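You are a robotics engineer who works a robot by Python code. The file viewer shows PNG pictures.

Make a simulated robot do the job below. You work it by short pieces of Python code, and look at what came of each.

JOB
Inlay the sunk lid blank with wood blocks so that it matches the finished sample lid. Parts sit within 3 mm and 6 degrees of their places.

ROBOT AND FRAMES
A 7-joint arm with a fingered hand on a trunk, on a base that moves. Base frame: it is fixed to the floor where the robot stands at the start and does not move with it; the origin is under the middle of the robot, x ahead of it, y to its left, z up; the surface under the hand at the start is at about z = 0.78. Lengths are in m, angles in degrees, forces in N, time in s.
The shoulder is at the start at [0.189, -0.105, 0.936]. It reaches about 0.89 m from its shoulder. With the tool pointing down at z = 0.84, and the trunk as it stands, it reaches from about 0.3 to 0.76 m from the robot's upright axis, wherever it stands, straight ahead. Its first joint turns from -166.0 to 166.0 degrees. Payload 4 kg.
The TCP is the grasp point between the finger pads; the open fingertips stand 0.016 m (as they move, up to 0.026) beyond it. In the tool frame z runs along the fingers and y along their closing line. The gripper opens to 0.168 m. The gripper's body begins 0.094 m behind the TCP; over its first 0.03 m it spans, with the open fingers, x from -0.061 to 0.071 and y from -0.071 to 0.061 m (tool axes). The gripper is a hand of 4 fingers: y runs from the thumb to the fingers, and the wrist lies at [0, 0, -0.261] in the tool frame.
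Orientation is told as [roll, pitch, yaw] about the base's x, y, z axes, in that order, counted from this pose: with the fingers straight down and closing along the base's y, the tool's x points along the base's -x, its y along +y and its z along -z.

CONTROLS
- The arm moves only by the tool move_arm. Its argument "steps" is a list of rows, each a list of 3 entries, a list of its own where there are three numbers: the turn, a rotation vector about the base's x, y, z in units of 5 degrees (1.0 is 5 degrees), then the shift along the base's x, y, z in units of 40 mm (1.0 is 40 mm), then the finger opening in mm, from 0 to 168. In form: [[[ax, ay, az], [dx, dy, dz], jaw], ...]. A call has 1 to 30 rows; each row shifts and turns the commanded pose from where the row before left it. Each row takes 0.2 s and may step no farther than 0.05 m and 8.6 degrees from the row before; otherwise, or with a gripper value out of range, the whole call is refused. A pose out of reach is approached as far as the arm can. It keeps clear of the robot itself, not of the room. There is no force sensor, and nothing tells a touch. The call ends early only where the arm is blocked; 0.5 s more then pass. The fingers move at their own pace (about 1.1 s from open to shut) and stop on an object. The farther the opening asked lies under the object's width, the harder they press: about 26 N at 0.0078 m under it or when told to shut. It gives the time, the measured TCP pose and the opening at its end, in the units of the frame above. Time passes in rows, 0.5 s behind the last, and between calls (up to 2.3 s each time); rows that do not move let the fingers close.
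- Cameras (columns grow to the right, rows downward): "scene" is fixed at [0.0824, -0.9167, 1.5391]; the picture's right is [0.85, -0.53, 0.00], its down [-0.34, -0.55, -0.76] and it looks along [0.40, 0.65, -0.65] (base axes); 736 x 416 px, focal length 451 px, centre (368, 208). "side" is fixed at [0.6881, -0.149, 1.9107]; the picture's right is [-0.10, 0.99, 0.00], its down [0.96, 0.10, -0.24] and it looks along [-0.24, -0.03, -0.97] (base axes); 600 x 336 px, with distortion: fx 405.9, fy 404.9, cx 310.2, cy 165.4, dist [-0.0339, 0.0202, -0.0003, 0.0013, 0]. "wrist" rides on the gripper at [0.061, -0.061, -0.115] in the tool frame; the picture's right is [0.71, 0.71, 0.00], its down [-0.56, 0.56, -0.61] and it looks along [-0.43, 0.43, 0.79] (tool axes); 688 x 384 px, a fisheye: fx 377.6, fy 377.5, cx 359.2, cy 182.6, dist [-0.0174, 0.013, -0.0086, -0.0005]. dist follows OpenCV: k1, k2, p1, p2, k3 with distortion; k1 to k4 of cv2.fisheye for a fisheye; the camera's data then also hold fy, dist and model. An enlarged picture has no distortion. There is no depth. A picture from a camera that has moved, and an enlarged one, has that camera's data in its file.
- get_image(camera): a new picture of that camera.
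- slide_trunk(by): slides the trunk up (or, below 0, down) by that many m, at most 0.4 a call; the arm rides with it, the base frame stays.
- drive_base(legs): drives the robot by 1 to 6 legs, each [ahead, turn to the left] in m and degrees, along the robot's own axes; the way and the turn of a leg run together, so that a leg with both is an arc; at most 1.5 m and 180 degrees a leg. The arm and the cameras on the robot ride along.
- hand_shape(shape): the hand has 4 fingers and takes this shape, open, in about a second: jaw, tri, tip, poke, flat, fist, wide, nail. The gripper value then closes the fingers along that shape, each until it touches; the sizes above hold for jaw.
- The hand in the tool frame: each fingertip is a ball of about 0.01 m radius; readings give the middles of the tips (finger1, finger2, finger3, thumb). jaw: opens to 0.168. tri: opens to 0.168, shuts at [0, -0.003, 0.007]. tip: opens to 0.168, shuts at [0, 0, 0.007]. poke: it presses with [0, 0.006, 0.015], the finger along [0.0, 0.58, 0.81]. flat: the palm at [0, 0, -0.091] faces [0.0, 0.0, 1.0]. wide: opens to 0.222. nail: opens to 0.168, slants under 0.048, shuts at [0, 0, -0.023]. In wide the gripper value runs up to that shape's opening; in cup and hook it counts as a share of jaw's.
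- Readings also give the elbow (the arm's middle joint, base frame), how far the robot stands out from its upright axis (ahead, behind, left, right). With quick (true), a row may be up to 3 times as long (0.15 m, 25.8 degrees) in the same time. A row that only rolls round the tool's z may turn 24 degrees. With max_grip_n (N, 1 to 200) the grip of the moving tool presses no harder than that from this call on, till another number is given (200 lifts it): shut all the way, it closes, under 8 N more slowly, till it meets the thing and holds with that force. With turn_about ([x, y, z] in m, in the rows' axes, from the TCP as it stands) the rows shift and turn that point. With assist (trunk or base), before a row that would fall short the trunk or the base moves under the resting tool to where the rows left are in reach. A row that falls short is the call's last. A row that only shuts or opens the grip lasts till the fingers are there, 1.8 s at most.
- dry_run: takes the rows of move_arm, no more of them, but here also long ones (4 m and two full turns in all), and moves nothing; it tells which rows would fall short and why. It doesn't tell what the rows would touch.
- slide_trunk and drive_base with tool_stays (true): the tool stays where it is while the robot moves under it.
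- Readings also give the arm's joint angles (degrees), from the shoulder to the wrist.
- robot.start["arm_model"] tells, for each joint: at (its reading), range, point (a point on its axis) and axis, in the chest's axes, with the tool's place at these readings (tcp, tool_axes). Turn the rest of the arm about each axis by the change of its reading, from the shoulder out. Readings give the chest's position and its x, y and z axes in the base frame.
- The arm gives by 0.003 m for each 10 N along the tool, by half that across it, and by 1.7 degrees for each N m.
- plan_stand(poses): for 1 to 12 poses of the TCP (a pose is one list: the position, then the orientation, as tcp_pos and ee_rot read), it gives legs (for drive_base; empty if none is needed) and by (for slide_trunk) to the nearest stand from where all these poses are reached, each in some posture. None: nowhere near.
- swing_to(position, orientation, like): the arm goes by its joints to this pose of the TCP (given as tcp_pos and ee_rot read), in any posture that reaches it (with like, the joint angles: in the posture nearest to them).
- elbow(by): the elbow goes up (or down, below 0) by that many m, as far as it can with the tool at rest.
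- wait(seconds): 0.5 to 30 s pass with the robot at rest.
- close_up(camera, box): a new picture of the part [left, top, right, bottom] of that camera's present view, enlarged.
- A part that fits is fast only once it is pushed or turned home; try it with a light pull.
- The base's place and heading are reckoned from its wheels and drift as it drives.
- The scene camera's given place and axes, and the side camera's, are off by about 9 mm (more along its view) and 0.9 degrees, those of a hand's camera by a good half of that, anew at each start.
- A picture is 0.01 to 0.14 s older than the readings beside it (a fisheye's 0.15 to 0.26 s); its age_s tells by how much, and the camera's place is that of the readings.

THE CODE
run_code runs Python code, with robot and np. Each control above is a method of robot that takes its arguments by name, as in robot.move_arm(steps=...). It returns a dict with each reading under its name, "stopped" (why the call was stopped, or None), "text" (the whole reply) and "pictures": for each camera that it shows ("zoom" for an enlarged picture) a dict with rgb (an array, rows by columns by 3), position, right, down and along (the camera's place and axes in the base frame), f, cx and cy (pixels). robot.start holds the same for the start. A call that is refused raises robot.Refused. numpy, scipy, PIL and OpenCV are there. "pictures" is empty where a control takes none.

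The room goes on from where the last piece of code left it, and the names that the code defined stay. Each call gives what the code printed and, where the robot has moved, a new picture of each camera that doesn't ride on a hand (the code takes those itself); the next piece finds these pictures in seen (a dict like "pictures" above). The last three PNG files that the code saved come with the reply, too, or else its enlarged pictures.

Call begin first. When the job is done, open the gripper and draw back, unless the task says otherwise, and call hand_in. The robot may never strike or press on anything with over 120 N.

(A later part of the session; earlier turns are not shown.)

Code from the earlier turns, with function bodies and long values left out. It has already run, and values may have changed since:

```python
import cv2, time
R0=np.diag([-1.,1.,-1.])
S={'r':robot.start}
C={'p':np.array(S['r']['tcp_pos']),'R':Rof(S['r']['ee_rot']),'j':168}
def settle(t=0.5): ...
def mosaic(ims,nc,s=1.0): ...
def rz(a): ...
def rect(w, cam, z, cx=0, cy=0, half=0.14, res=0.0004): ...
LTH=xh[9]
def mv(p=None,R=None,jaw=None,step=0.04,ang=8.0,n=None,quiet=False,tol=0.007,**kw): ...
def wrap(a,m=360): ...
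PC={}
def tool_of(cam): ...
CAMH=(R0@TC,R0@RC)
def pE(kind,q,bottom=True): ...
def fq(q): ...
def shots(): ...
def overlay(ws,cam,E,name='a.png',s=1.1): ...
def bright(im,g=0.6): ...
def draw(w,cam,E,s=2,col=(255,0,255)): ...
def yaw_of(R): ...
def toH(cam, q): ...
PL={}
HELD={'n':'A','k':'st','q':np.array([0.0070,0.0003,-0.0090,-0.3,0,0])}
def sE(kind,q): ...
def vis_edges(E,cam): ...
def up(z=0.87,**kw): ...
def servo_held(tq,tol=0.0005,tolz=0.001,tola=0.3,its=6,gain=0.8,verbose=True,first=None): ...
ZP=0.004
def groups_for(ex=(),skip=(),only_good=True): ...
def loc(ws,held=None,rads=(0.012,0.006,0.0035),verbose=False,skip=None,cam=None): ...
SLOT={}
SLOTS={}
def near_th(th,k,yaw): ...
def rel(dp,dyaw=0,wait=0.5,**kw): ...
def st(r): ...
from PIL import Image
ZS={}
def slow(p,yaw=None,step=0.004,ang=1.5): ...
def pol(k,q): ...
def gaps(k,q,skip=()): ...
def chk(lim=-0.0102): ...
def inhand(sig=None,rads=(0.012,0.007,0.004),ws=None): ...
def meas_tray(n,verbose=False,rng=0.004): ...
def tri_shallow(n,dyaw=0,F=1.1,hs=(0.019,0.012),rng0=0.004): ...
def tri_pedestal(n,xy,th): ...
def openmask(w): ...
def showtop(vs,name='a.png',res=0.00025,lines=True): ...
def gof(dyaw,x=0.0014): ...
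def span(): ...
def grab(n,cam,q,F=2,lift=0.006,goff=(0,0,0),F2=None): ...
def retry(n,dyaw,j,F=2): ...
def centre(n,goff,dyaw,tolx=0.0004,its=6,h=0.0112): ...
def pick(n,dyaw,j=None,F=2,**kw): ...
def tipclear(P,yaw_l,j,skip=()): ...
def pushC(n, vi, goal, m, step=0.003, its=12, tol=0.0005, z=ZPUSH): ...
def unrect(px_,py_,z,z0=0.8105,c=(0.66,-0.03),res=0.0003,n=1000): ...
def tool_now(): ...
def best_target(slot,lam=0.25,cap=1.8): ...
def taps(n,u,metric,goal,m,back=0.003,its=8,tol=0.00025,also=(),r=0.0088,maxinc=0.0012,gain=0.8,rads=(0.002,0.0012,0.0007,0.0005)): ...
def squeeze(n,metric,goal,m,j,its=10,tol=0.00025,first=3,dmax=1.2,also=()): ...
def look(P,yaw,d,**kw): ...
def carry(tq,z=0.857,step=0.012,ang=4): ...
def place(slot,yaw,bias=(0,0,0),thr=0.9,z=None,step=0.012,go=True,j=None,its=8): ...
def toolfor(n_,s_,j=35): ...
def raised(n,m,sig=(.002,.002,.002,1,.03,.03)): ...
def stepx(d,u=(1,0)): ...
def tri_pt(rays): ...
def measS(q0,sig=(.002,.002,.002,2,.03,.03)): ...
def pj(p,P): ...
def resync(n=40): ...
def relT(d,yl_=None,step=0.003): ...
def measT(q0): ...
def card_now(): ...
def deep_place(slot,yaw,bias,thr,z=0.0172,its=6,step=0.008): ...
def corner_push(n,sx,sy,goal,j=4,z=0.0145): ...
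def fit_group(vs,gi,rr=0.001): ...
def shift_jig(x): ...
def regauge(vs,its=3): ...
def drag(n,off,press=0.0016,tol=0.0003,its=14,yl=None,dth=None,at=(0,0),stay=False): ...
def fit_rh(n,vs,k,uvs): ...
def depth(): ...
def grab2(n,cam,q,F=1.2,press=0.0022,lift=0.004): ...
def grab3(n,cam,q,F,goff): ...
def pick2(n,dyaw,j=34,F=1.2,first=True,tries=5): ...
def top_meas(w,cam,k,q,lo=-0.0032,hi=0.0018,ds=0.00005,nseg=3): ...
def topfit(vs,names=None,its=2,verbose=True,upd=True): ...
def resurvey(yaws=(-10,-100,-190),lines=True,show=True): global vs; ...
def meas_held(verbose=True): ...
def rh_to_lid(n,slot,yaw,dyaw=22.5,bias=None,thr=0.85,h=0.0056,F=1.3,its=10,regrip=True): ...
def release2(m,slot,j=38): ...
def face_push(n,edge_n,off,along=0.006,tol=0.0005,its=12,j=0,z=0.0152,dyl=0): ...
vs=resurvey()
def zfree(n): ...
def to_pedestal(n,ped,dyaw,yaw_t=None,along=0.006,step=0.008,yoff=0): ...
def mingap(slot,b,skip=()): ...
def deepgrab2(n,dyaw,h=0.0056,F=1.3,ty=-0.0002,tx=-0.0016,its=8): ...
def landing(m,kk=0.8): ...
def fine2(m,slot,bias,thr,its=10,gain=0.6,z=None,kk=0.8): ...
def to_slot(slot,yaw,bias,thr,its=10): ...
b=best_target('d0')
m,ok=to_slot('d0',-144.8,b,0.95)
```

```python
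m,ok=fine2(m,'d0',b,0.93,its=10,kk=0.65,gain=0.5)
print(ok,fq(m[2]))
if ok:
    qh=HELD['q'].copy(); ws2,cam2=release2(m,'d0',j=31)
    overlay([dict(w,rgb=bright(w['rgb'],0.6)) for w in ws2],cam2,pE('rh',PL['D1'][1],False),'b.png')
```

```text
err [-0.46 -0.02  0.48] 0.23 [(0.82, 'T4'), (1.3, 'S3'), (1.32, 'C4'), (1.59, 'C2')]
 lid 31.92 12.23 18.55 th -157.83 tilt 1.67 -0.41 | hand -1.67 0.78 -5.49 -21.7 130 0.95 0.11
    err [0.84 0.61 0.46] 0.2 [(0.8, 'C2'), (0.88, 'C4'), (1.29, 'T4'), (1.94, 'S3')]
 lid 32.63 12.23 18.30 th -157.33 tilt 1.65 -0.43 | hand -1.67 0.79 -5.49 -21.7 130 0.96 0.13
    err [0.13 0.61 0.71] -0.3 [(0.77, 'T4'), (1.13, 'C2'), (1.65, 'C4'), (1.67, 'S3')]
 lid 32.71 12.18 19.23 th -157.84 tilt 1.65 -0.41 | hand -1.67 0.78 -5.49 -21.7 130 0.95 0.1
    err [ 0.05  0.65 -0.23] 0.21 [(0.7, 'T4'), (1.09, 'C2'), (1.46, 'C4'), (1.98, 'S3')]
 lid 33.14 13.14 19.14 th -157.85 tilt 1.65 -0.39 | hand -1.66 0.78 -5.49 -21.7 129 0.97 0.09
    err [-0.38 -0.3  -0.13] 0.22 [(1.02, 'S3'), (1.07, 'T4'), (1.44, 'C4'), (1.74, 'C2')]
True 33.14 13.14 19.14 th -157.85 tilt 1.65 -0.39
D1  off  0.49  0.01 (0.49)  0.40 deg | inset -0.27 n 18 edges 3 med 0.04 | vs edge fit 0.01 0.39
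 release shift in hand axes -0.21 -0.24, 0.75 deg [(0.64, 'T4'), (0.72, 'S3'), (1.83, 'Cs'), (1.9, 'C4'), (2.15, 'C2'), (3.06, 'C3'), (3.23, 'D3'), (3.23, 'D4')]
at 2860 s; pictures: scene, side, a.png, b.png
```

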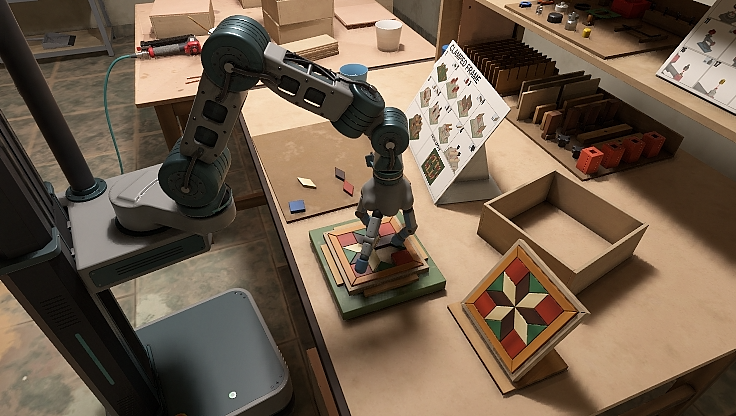

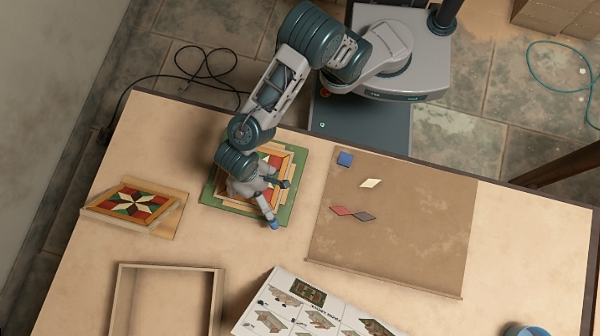

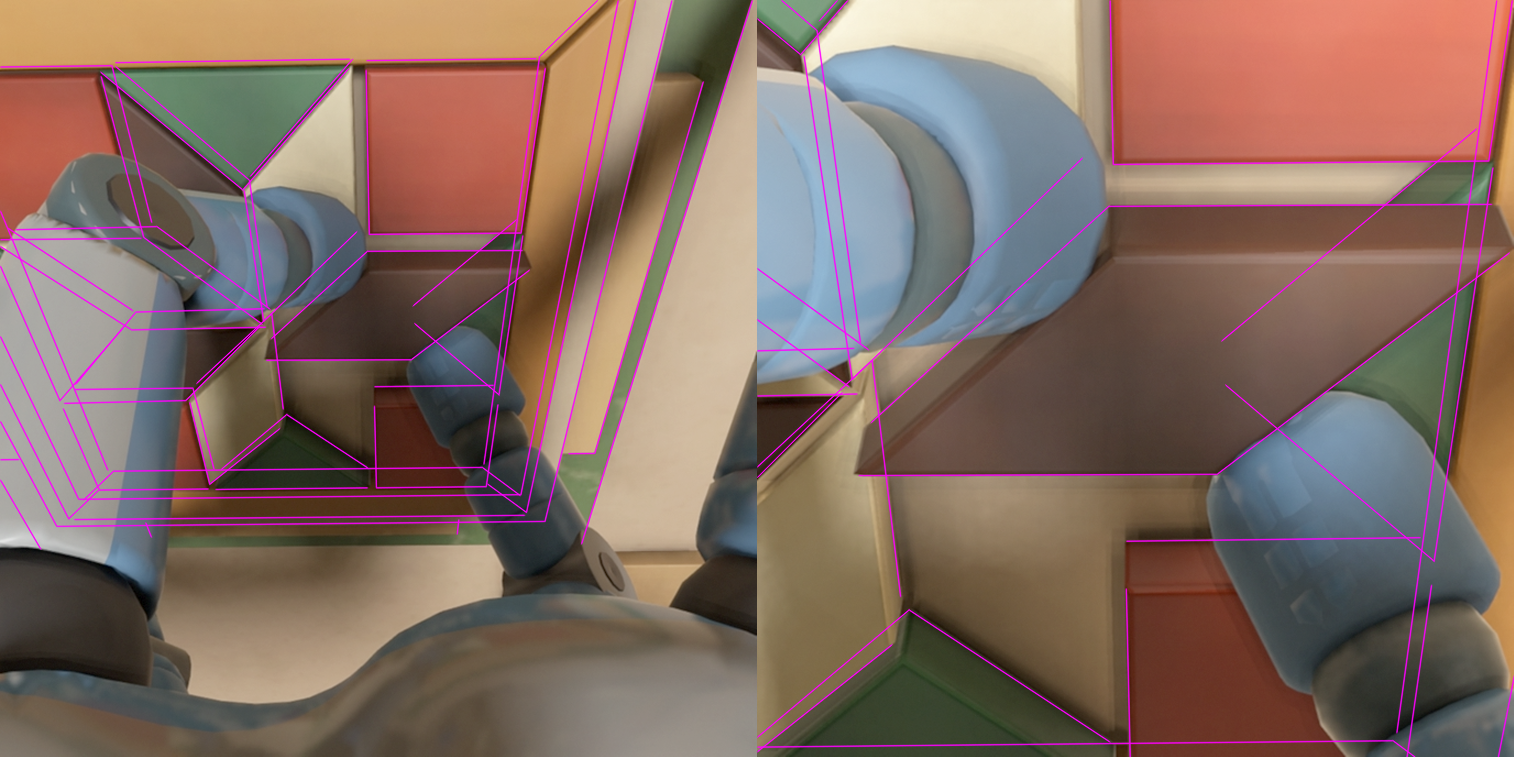

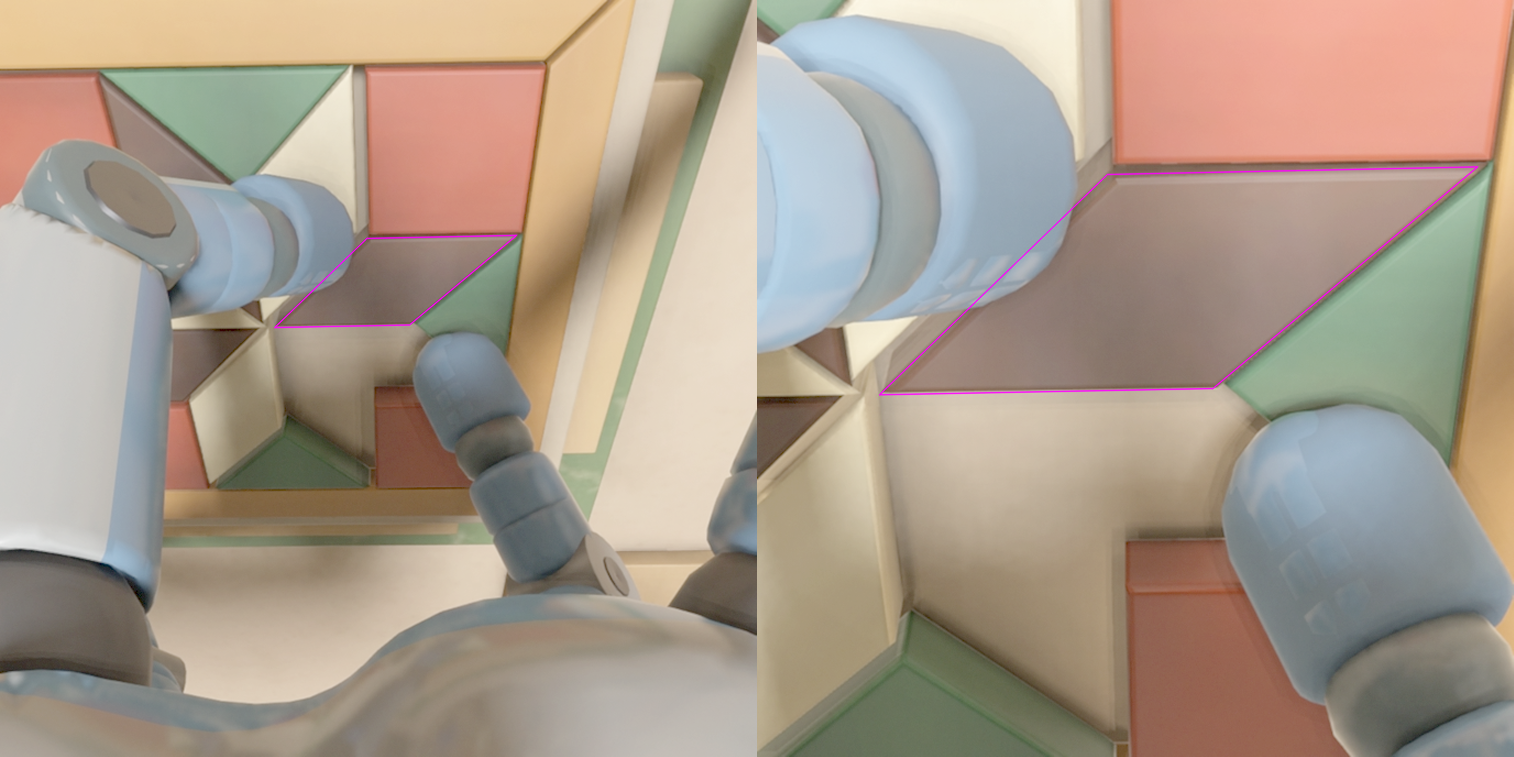

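```python
face_push('D1',(0,-1),(0,0),along=0.009,tol=0.0004,delta=1.15)
PL['D1'][1][:2]=SLOT['D1'][:2]+np.array([0.5,1.1])/1000
resurvey()
for s_ in ['d3','c3']: best_target(s_)
```

```text
yaw -90.0 [(10.6, 'D1'), (10.8, 'D1'), (12.6, 'T4'), (15.5, 'C2')]
at [ 24.92 -11.76  15.46] {'n': 672, 'med': 0.41, 'inl': 0.76, 'dx': array([-0.86, -0.04,  1.09, -1.7 , -0.98, -0.08])}
D1  off  1.64  0.20 (1.65)  1.32 deg | inset -0.54 n 11 edges 3 med 0.09 | vs edge fit 1.15 0.19
[23.6 -9.6 14.9] D1  off  1.63  0.54 (1.71)  1.06 deg | inset -0.57 n 9 edges 3 med 0.13 | vs edge fit -0.01 0.34
[24.3 -9.1 14.5] D1  off  1.66  0.52 (1.74)  1.02 deg | inset -0.57 n 9 edges 3 med 0.07 | vs edge fit 0.04 -0.02
[24.3 -9.1 14.5] D1  off  1.66  0.52 (1.74)  0.97 deg | inset -0.56 n 9 edges 3 med 0.09 | vs edge fit -0.00 0.00
[25.9 -8.1 14.9] D1  off  1.68  1.12 (2.02)  0.90 deg | inset -0.58 n 9 edges 3 med 0.12 | vs edge fit 0.02 0.60
[(-0.67, 'S3'), (0.53, 'T4'), (0.76, 'Cs'), (3.04, 'C4'), (3.1, 'C3'), (3.44, 'C2'), (3.59, 'D3')]
A   top -0.16 -0.85 (0.86) -0.14 | edge -0.17 -0.74 (0.76) -0.14
B   top  0.40  0.53 (0.67) -0.10 | edge  0.42  0.44 (0.61) -0.08
S1  top -0.21  0.16 (0.26) -0.26 | edge -0.56  0.11 (0.57)  0.03
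T1  top -1.36  0.68 (1.52) -0.21 | edge -0.59  0.36 (0.69) -0.15
D4  top -0.99  0.76 (1.25) -0.41 | edge -0.39  0.21 (0.44) -0.43
Ds  top  0.87 -0.58 (1.04) -0.07 | edge  0.74 -0.42 (0.85) -0.10
T2  top -0.26 -1.36 (1.38) -0.01 | edge -0.37 -0.93 (1.00) -0.23
T3  top -0.73  0.84 (1.11) -0.14 | edge -1.00  0.78 (1.27)  0.27
S2  top -0.85 -0.77 (1.15)  0.82 | edge -1.07 -1.01 (1.48)  0.02
C4  top  0.42 -0.25 (0.49)  0.63 | edge  0.34 -0.13 (0.36)  0.24
Cs  top  0.63  0.17 (0.66) -0.02 | edge  0.50  0.41 (0.65) -0.10
S3  top  0.97 -0.09 (0.97) -0.04 | edge  0.65  0.18 (0.67)  0.00
S4  top  1.02 -1.19 (1.57)  0.15 | edge  1.09 -1.15 (1.58) -0.03
T4  top  1.17  1.21 (1.68) -0.23 | edge  2.17 -0.08 (2.17) -0.19
D3  top -0.92  0.66 (1.13)  0.65 | edge -0.85  0.73 (1.12)  0.86
C2  top -0.47  0.75 (0.88) -0.79 | edge -0.51  0.74 (0.90) -0.82
C3  top -1.31  1.13 (1.73) -0.18 | edge -1.33  1.18 (1.77) -0.20
D1  top  1.28  0.52 (1.38)  0.89 | edge -0.08  0.39 (0.40) -0.50
d3 ('dark',) bias [ 0.27  0.03 -0.79] [(1.7, 'S4'), (1.76, 'C2'), (1.84, 'D1'), (1.86, 'T2'), (1.96, 'C4'), (2.01, 'Ds'), (2.67, 'D4'), (3.61, 'D3'), (3.91, 'C3')]
c3 ('cream',) bias [ 0.19 -0.41  0.55] [(1.73, 'S4'), (1.78, 'C4'), (1.82, 'C2'), (1.83, 'D1'), (1.86, 'Cs'), (2.35, 'T4'), (2.83, 'D4'), (3.8, 'D3')]
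at 2887 s; pictures: scene, side, a.png
```

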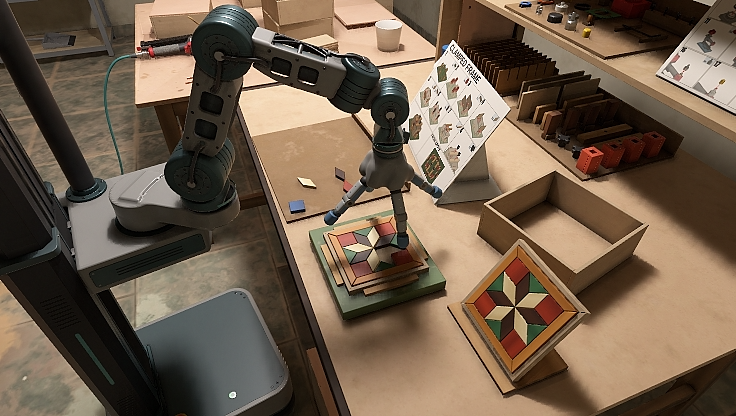

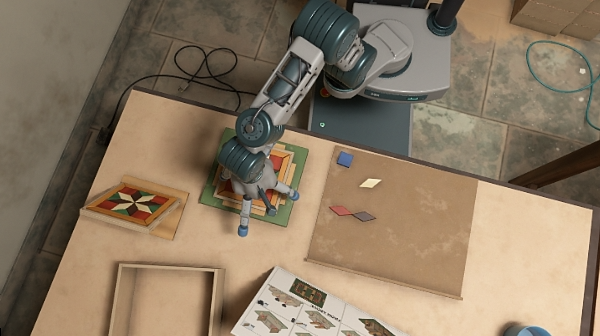

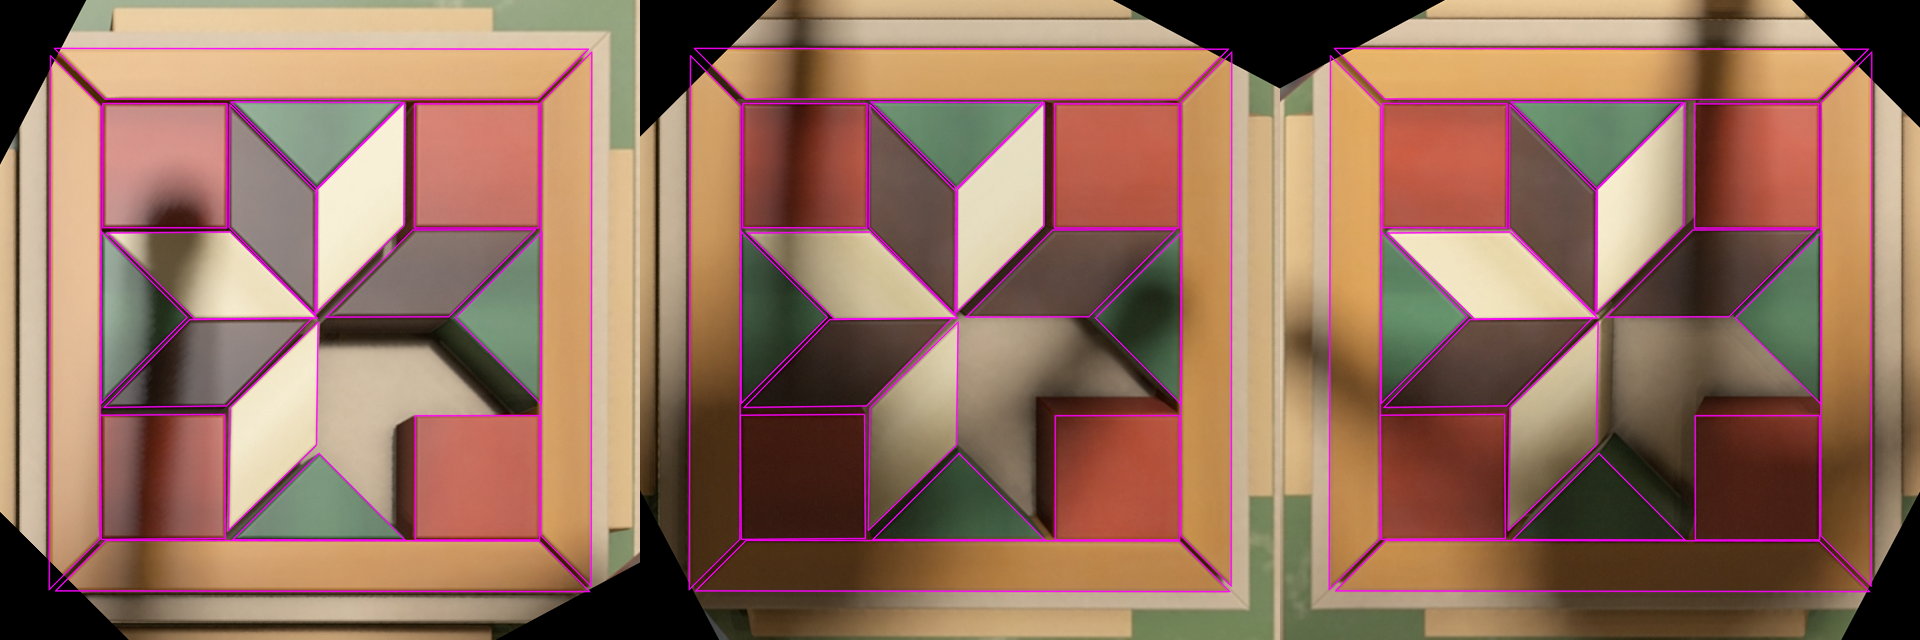

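```python
PL['T4'][1][:2]=SLOT['T4'][:2]+np.array([1.12,1.05])/1000
PL['D1'][1][:2]=SLOT['D1'][:2]+np.array([0.7,0.55])/1000
```

```text
at 2887 s; pictures: none, as the robot has not moved
```

```python
def zoomtop(vs,cx,cy,half=0.04,res=0.000125,extra=(),name='a.png',lines=True):
    ims=[]
    for w,cam,*_ in vs:
        a=bright(rect(w,cam,ZP,cx,cy,half,res),0.7).copy(); n=a.shape[0]
        for (k,q),col in ([(v,(255,0,255)) for v in PL.values()] if lines else [])+[(e,(0,255,255)) for e in extra]:
            P=pol(k,q); uv=np.c_[(P[:,0]-cx)/res+n/2-0.5,-(P[:,1]-cy)/res+n/2-0.5]; cv2.polylines(a,[np.round(uv*8).astype(np.int32)],True,col,1,cv2.LINE_AA,3)
        ims.append(a)
    Image.fromarray(np.hstack(ims[:3])).save(name)
def slotq(s_,b=(0,0,0)): s=SLOTS[s_][1]; return ('rh',np.array([s[0]+b[0]/1000,s[1]+b[1]/1000,ZP,s[2]+b[2],0,0]))
b3=best_target('d3'); bc=best_target('c3')
zoomtop(vs,0.03,-0.028,extra=[slotq('d3',b3),slotq('c3',bc)])
```

```text
d3 ('dark',) bias [ 0.27  0.07 -0.8 ] [(1.71, 'S4'), (1.76, 'C2'), (1.87, 'T2'), (1.89, 'D1'), (1.96, 'C4'), (2.06, 'Ds'), (2.66, 'D4'), (3.57, 'D3'), (3.88, 'C3')]
c3 ('cream',) bias [ 0.19 -0.39  0.59] [(1.75, 'S4'), (1.78, 'C4'), (1.81, 'C2'), (1.85, 'Cs'), (1.9, 'D1'), (2.27, 'T4'), (2.83, 'D4'), (3.79, 'D3')]
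at 2887 s; pictures: a.png
```

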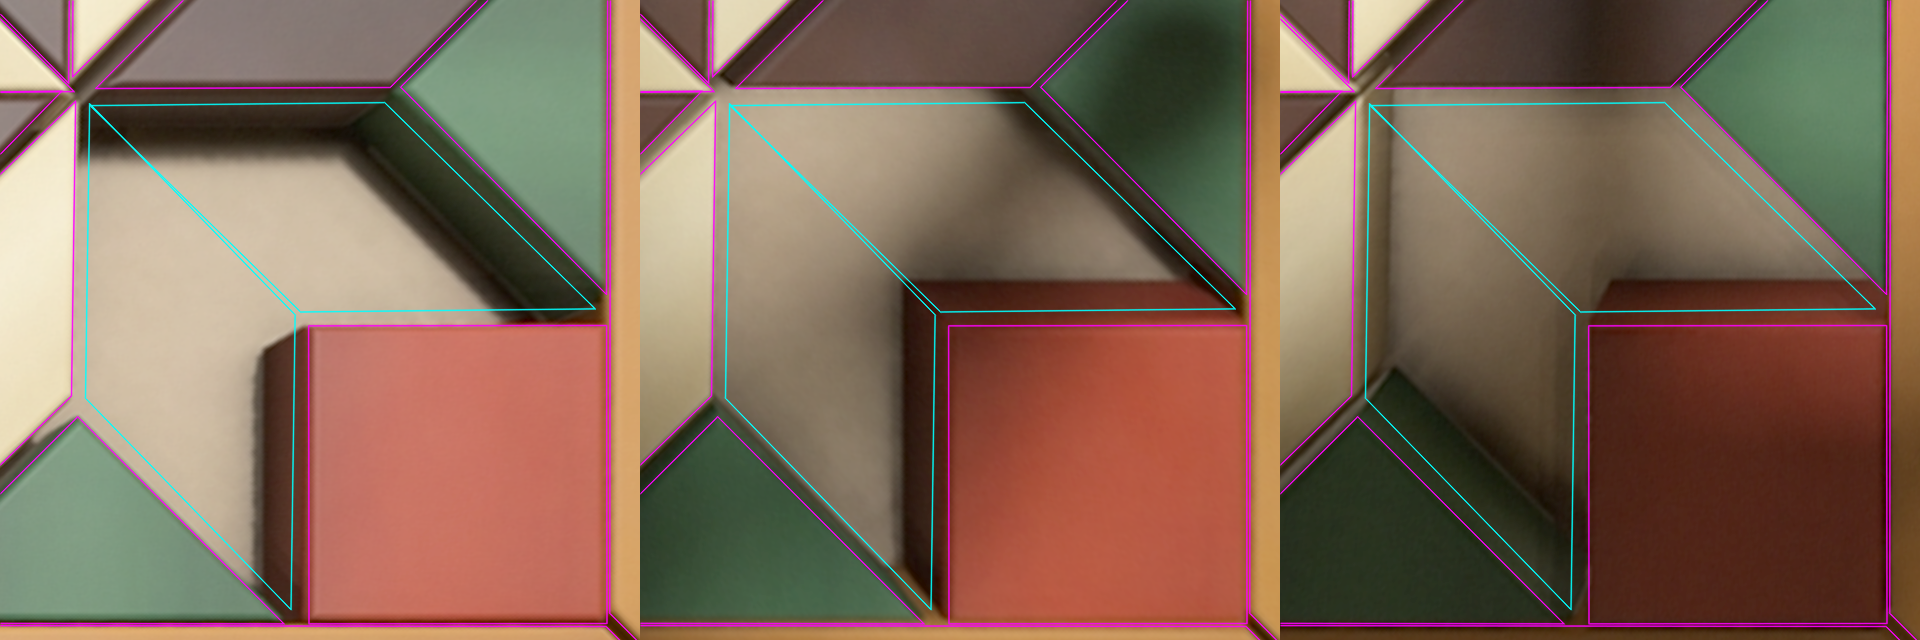

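```python
def grab3(n,cam,q,F,goff):
    HELD.clear(); HELD.update(n=n,k=PC[n][0],q=toH(cam,q))
    mv(jaw=0,n=1,quiet=True,max_grip_n=F); settle(1.0); ws,qh,info=inhand(); HELD['q']=qh; print(' shut',st(S['r']),fq(qh),info['inl'])
    rel([0,0,0.0026],step=0.0002); chk(lim=-0.0105)
    rel([0,0,0.003],step=0.001); ws=chk(lim=-0.0105); q1=HELD['q'].copy()
    z1=inhand(ws=ws)[1][2]; settle(1.0); chk(lim=-0.0105); return z1,HELD['q'][2]
PC['D2'][1][2]-=180
up(0.89)
pick2('D2',22.5)
ws=shots(); ims=[draw(dict(w,rgb=bright(w['rgb'],0.6)),CAMH,vis_edges(sE('rh',HELD['q']),CAMH),1.1) for w in ws]; Image.fromarray(mosaic(ims,2)).save('a.png')
```

```text
clear [(19.5, 'redr'), (46.7, 'C1'), (107.6, 'blue')] yaw -71.5
resync [ 3.8 -0.9  2.3] [ 0.    0.16 -0.19]
 tool in piece [0.62 0.7  9.49] -0.44 z 0.8075 165 0.77
 tool in piece [0.16 0.01 8.68] -0.35 z 0.8067 165 0.71
 shut t 2898.8 w 23.5 f2 21.5 7.1 th -20.6 7.0 f1 119.8 -9.5 f3 -122.4 -11.6 z 0.8081 -1.97 -0.29 -7.82 th -22.60 tilt 0.10 0.17 0.88
   t 2902.1 w 23.5 f2 21.5 7.1 th -20.6 7.0 f1 119.8 -7.9 f3 -122.4 -11.6 z 0.8092 -3.38 -1.53 -5.63 th -22.14 tilt 0.80 -0.09 130 0.94
   t 2903.4 w 23.5 f2 21.5 7.1 th -20.6 7.0 f1 119.8 -7.9 f3 -122.4 -11.6 z 0.8118 -1.37 0.03 -8.65 th -22.72 tilt -0.01 0.39 130 0.96
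   t 2904.4 w 23.5 f2 21.5 7.1 th -20.6 7.0 f1 119.8 -7.9 f3 -122.4 -11.6 z 0.8118 -1.35 0.08 -8.70 th -22.72 tilt -0.33 0.47 130 0.95
at 2904 s; pictures: scene, side, a.png
```

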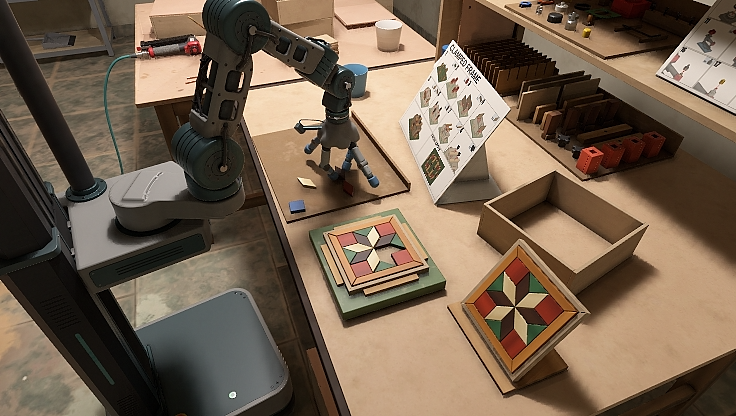

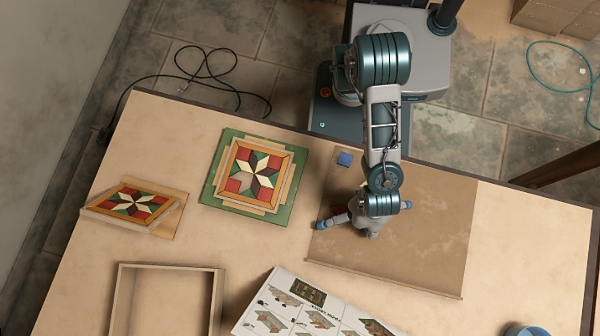

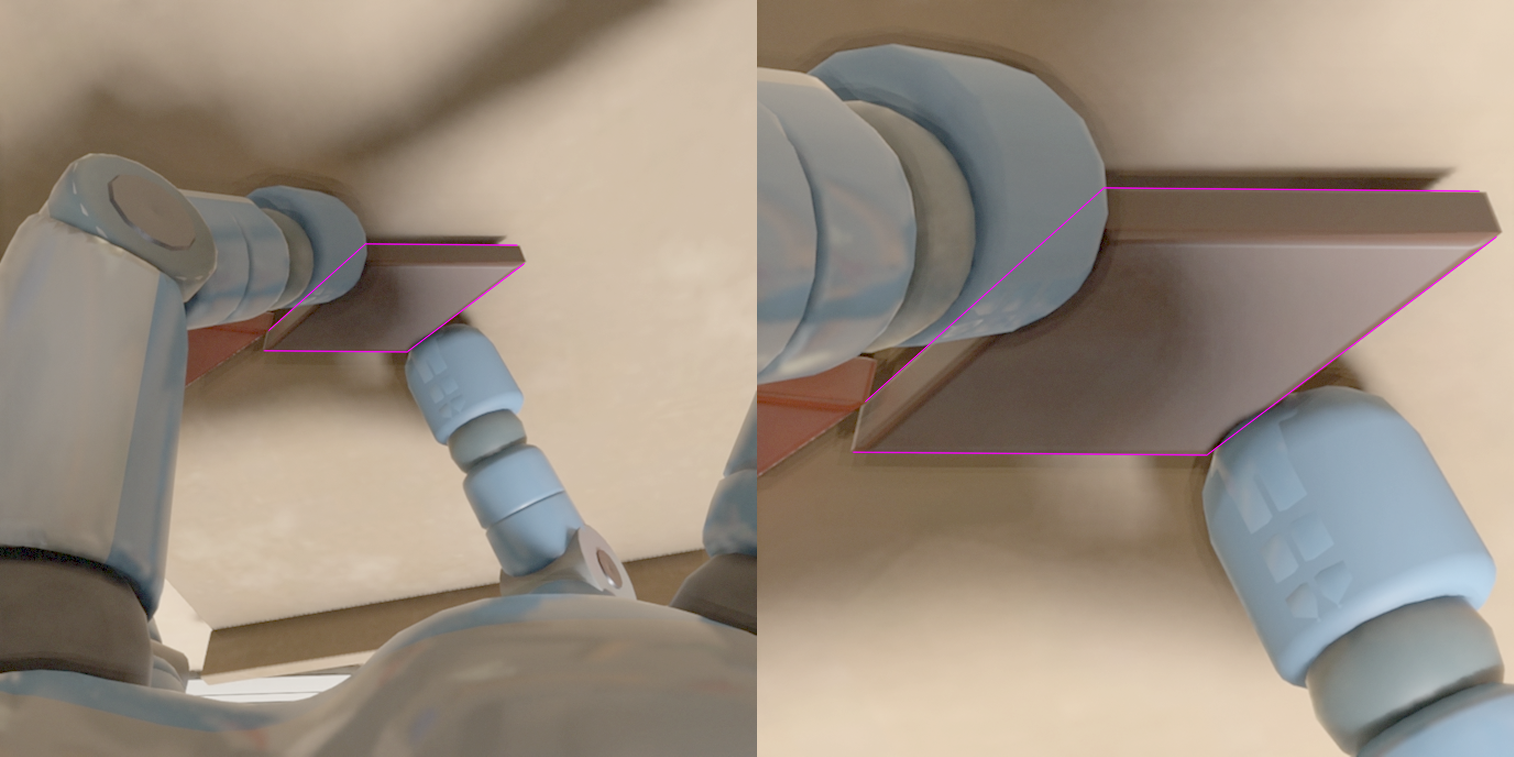

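```python
to_pedestal('D2','C1',22.5,along=0.0)
ZS['D2']=0.8082
ws,cam,q=zfree('D2')
```

```text
t 2909.1 w 23.5 f2 21.5 7.1 th -20.6 7.0 f1 119.8 -7.9 f3 -122.4 -11.6 z 0.8185 -1.04 0.48 -9.39 th -22.94 tilt -1.10 0.40 130 0.83
  held 437.36 -11.42 808.60 th -90.33 tilt -0.16 1.57
down 438.50 -10.48 807.45 th -90.77 tilt -1.30 1.17 t 2910.3 w 23.5 f2 21.5 7.1 th -20.6 7.0 f1 119.8 -7.9 f3 -122.4 -11.6 z 0.8169
438.52 -10.79 807.31 th -90.15 tilt -0.00 0.00 {'n': 170, 'med': 0.41, 'inl': 0.76, 'mag': 8.2}
yaw -67.3 437.95 -10.64 808.20 th -90.13 tilt 0.00 -0.00 0.37 | free 438.10 -10.67 807.99 th -90.14 tilt 0.00 -0.00 {'n': 169, 'med': 0.22, 'inl': 0.85, 'mag': 8.2} tool z 0.8172
at 2912 s; pictures: scene, side, a.png
```

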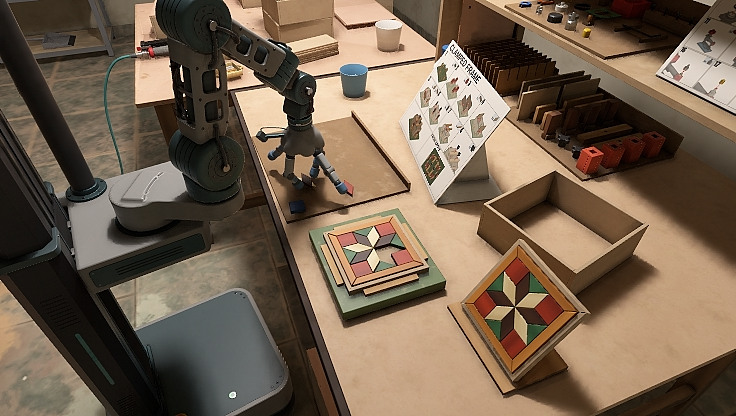

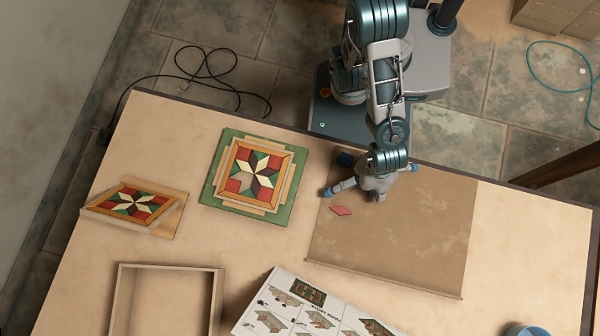

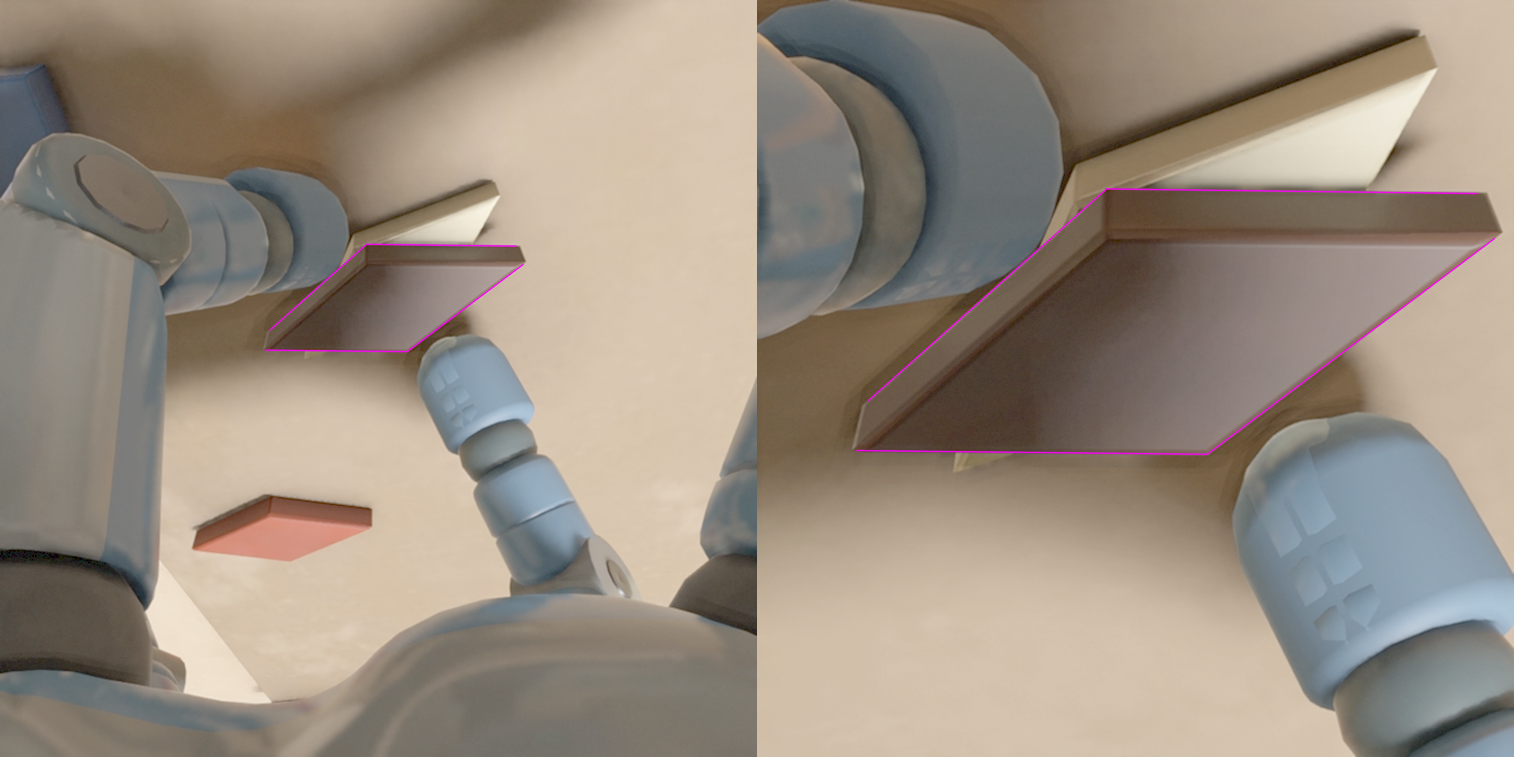

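```python
deepgrab2('D2',22.5)
b=(0.0,-0.55,-0.8); print(mingap('d3',b))
m,ok=to_slot('d3',-54.8,b,1.05); print(ok,loc.info)
```

```text
block in hand -1.31 0.30 -9.05 th -23.05 tilt -0.24 0.05 -0.55 {'n': 170, 'med': 0.35, 'inl': 0.83, 'mag': 8.5}
 block in hand -1.95 1.19 -7.49 th -22.55 tilt -0.28 0.09 -0.05 {'n': 170, 'med': 0.31, 'inl': 0.82, 'mag': 7.1}
 block in hand -1.01 0.51 -6.00 th -22.56 tilt -0.26 0.08 -0.06 {'n': 167, 'med': 0.29, 'inl': 0.78, 'mag': 7.1}
 block in hand -2.13 -0.30 -5.42 th -22.53 tilt -0.26 0.11 -0.03 {'n': 164, 'med': 0.24, 'inl': 0.87, 'mag': 7.2}
 shut t 2917.0 w 25.5 f2 21.6 7.0 th -22.6 6.3 f1 121.8 -9.5 f3 -122.2 -10.9 z 0.8140
    -1.88 -0.59 -4.93 th -22.50 tilt -0.20 0.30 {'n': 135, 'med': 0.17, 'inl': 0.88, 'mag': 6.8}
   t 2918.4 w 25.5 f2 21.6 7.0 th -22.6 6.3 f1 121.8 -9.5 f3 -122.2 -10.9 z 0.8197 -1.86 -0.59 -4.96 th -22.48 tilt -0.18 0.35 135 0.88
   t 2919.8 w 25.5 f2 21.6 7.0 th -22.6 6.3 f1 121.8 -9.5 f3 -122.2 -10.9 z 0.8237 -1.85 -0.66 -4.88 th -22.39 tilt 0.04 0.48 135 0.96
   t 2924.5 w 25.5 f2 21.6 7.0 th -22.6 6.3 f1 121.8 -9.5 f3 -122.2 -10.9 z 0.8237 -1.73 -0.64 -4.92 th -22.10 tilt -0.34 1.04 135 0.93
ref -1.66 -0.74 -4.76 th -21.70 tilt -0.37 1.78 {'n': 135, 'med': 0.17, 'inl': 0.95, 'mag': 5.2}
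[(1.25, 'T2'), (1.44, 'Ds'), (1.5, 'C2'), (1.97, 'S4')]
   t 2930.2 w 25.5 f2 21.6 7.0 th -22.6 6.3 f1 121.8 -9.5 f3 -122.2 -10.9 z 0.8565 -1.72 -0.51 -5.10 th -21.79 tilt 0.22 1.20 136 0.99
yaw -56.4 t 2939.4 w 25.5 f2 21.6 7.0 th -22.6 6.3 f1 121.8 -9.5 f3 -122.2 -10.9 z 0.8548
 lid 12.22 -34.59 23.53 th -68.20 tilt 0.97 1.18 | hand -1.58 -0.72 -4.72 -21.6 136 0.9 0.35
 lid 14.06 -33.11 22.34 th -68.21 tilt 0.97 1.17 | hand -1.57 -0.73 -4.72 -21.6 136 0.8 0.41
    err [-0.81 -0.35 -2.6 ] -0.09 [(1.16, 'S4'), (1.8, 'Ds'), (2.12, 'T2'), (2.19, 'D1')]
 lid 14.00 -33.31 21.27 th -68.22 tilt 0.99 1.20 | hand -1.55 -0.73 -4.73 -21.6 136 0.79 0.39
    err [-0.75 -0.16 -1.53] -0.08 [(1.22, 'S4'), (1.61, 'Ds'), (1.94, 'T2'), (2.21, 'C2')]
 lid 13.40 -34.22 19.99 th -68.66 tilt 1.09 1.16 | hand -1.86 -0.76 -4.83 -22.1 134 0.67 0.35
    err [-0.17  0.74 -0.26] 0.36 [(0.62, 'Ds'), (0.66, 'T2'), (1.66, 'C2'), (1.75, 'S4')]
 lid 13.44 -34.12 20.02 th -68.67 tilt 1.08 1.16 | hand -1.87 -0.76 -4.83 -22.1 134 0.67 0.37
    err [-0.21  0.64 -0.28] 0.37 [(0.71, 'Ds'), (0.75, 'T2'), (1.7, 'C2'), (1.71, 'S4')]
 lid 12.92 -32.91 19.89 th -68.16 tilt 1.07 1.15 | hand -1.84 -0.75 -4.83 -22.1 134 0.63 0.37
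    err [ 0.32 -0.56 -0.15] -0.14 [(1.1, 'C2'), (1.5, 'T2'), (1.6, 'C4'), (2.0, 'D4')]
True {'n': 820, 'med': 0.5, 'inl': 0.67, 'dx': array([-1.39, -0.37,  0.41, -1.7 ,  0.88,  0.25])}
at 2945 s; pictures: scene, side, a.png
```

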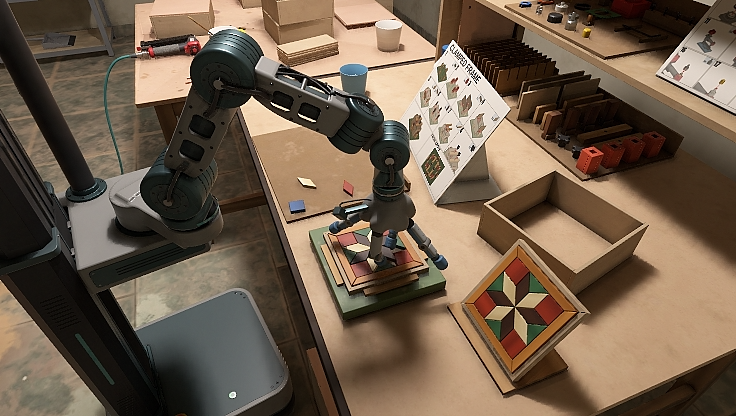

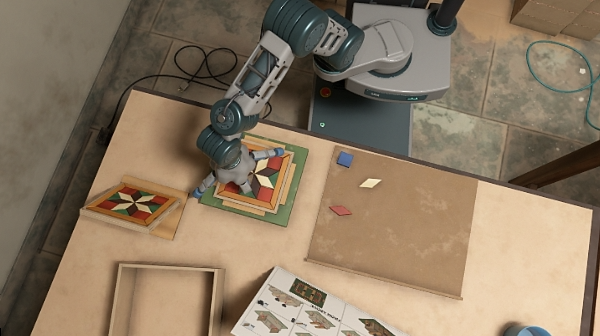

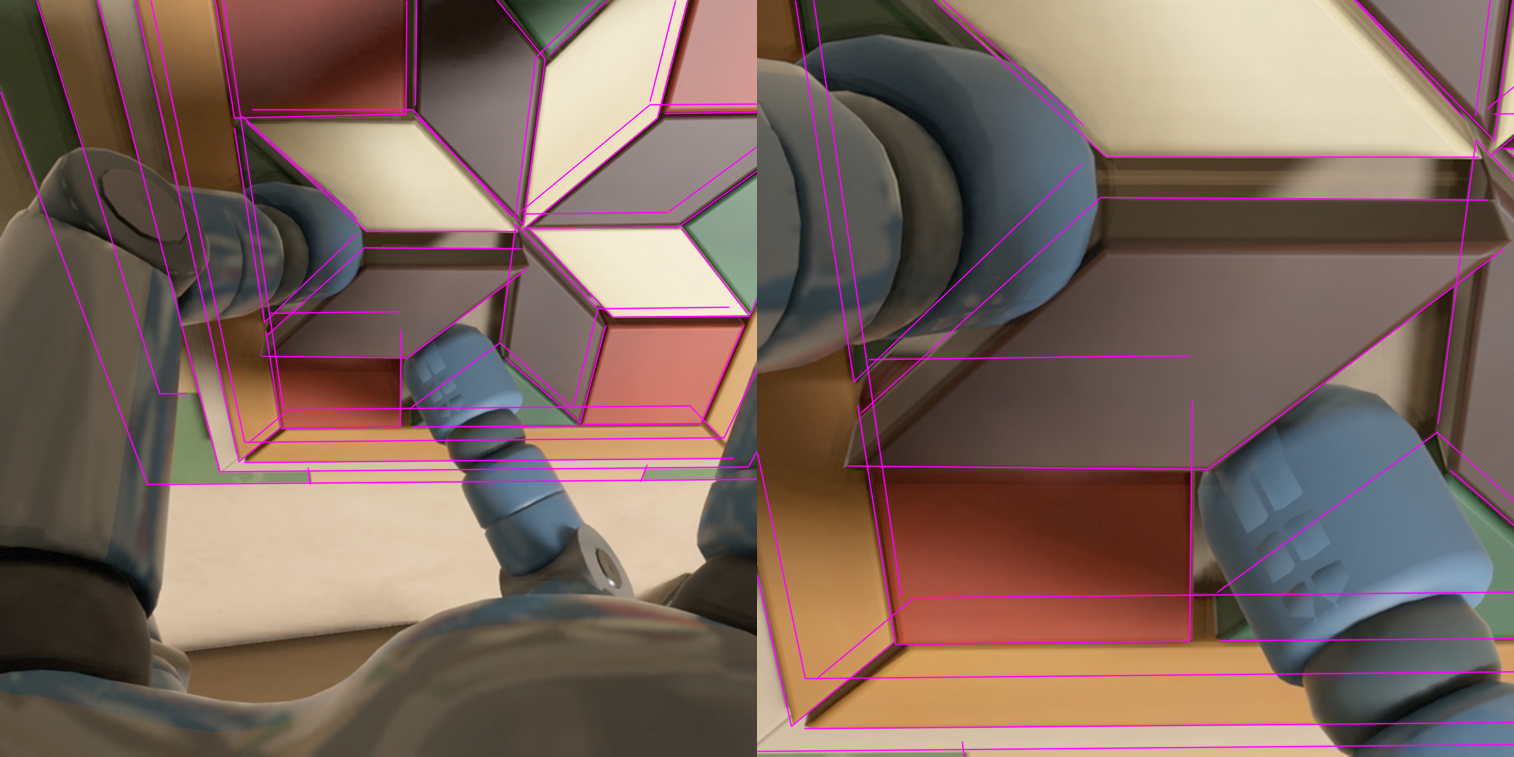

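```python
b=(0.1,-0.45,-0.8)
m,ok=fine2(m,'d3',b,1.2,its=10,kk=0.6,gain=0.5)
print(ok,fq(m[2]))
if ok:
    qh=HELD['q'].copy(); ws2,cam2=release2(m,'d3',j=31)
    overlay([dict(w,rgb=bright(w['rgb'],0.6)) for w in ws2],cam2,pE('rh',PL['D2'][1],False),'b.png')
```

```text
err [ 0.49 -0.39 -0.15] -0.14 [(1.03, 'C2'), (1.4, 'T2'), (1.67, 'C4'), (1.93, 'D4')]
 lid 12.97 -32.95 19.90 th -68.17 tilt 1.07 1.16 | hand -1.82 -0.75 -4.83 -22.1 134 0.61 0.37
    err [ 0.43 -0.36 -0.16] -0.13 [(1.09, 'C2'), (1.41, 'T2'), (1.7, 'C4'), (1.92, 'Ds')]
 lid 12.96 -32.95 19.90 th -68.16 tilt 1.07 1.16 | hand -1.81 -0.75 -4.83 -22.0 134 0.62 0.45
    err [ 0.44 -0.36 -0.16] -0.14 [(1.07, 'C2'), (1.41, 'T2'), (1.7, 'C4'), (1.92, 'Ds')]
 lid 13.92 -33.06 19.61 th -68.33 tilt 0.98 1.08 | hand -1.88 -0.77 -4.82 -22.1 134 0.65 0.39
    err [-0.52 -0.26  0.12] 0.03 [(1.35, 'S4'), (1.79, 'Ds'), (1.93, 'T2'), (2.11, 'C2')]
True 13.92 -33.06 19.61 th -68.33 tilt 0.98 1.08
D2  off -1.04 -1.03 (1.46)  0.48 deg | inset -0.02 n 18 edges 3 med 0.14 | vs edge fit -1.44 -0.62
 release shift in hand axes -0.65 -1.53, 1.31 deg [(-0.24, 'C2'), (0.5, 'T2'), (1.25, 'Ds'), (2.37, 'D4'), (2.85, 'S4'), (2.88, 'C4'), (3.1, 'D3'), (3.44, 'C3')]
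at 2950 s; pictures: scene, side, a.png, b.png
```

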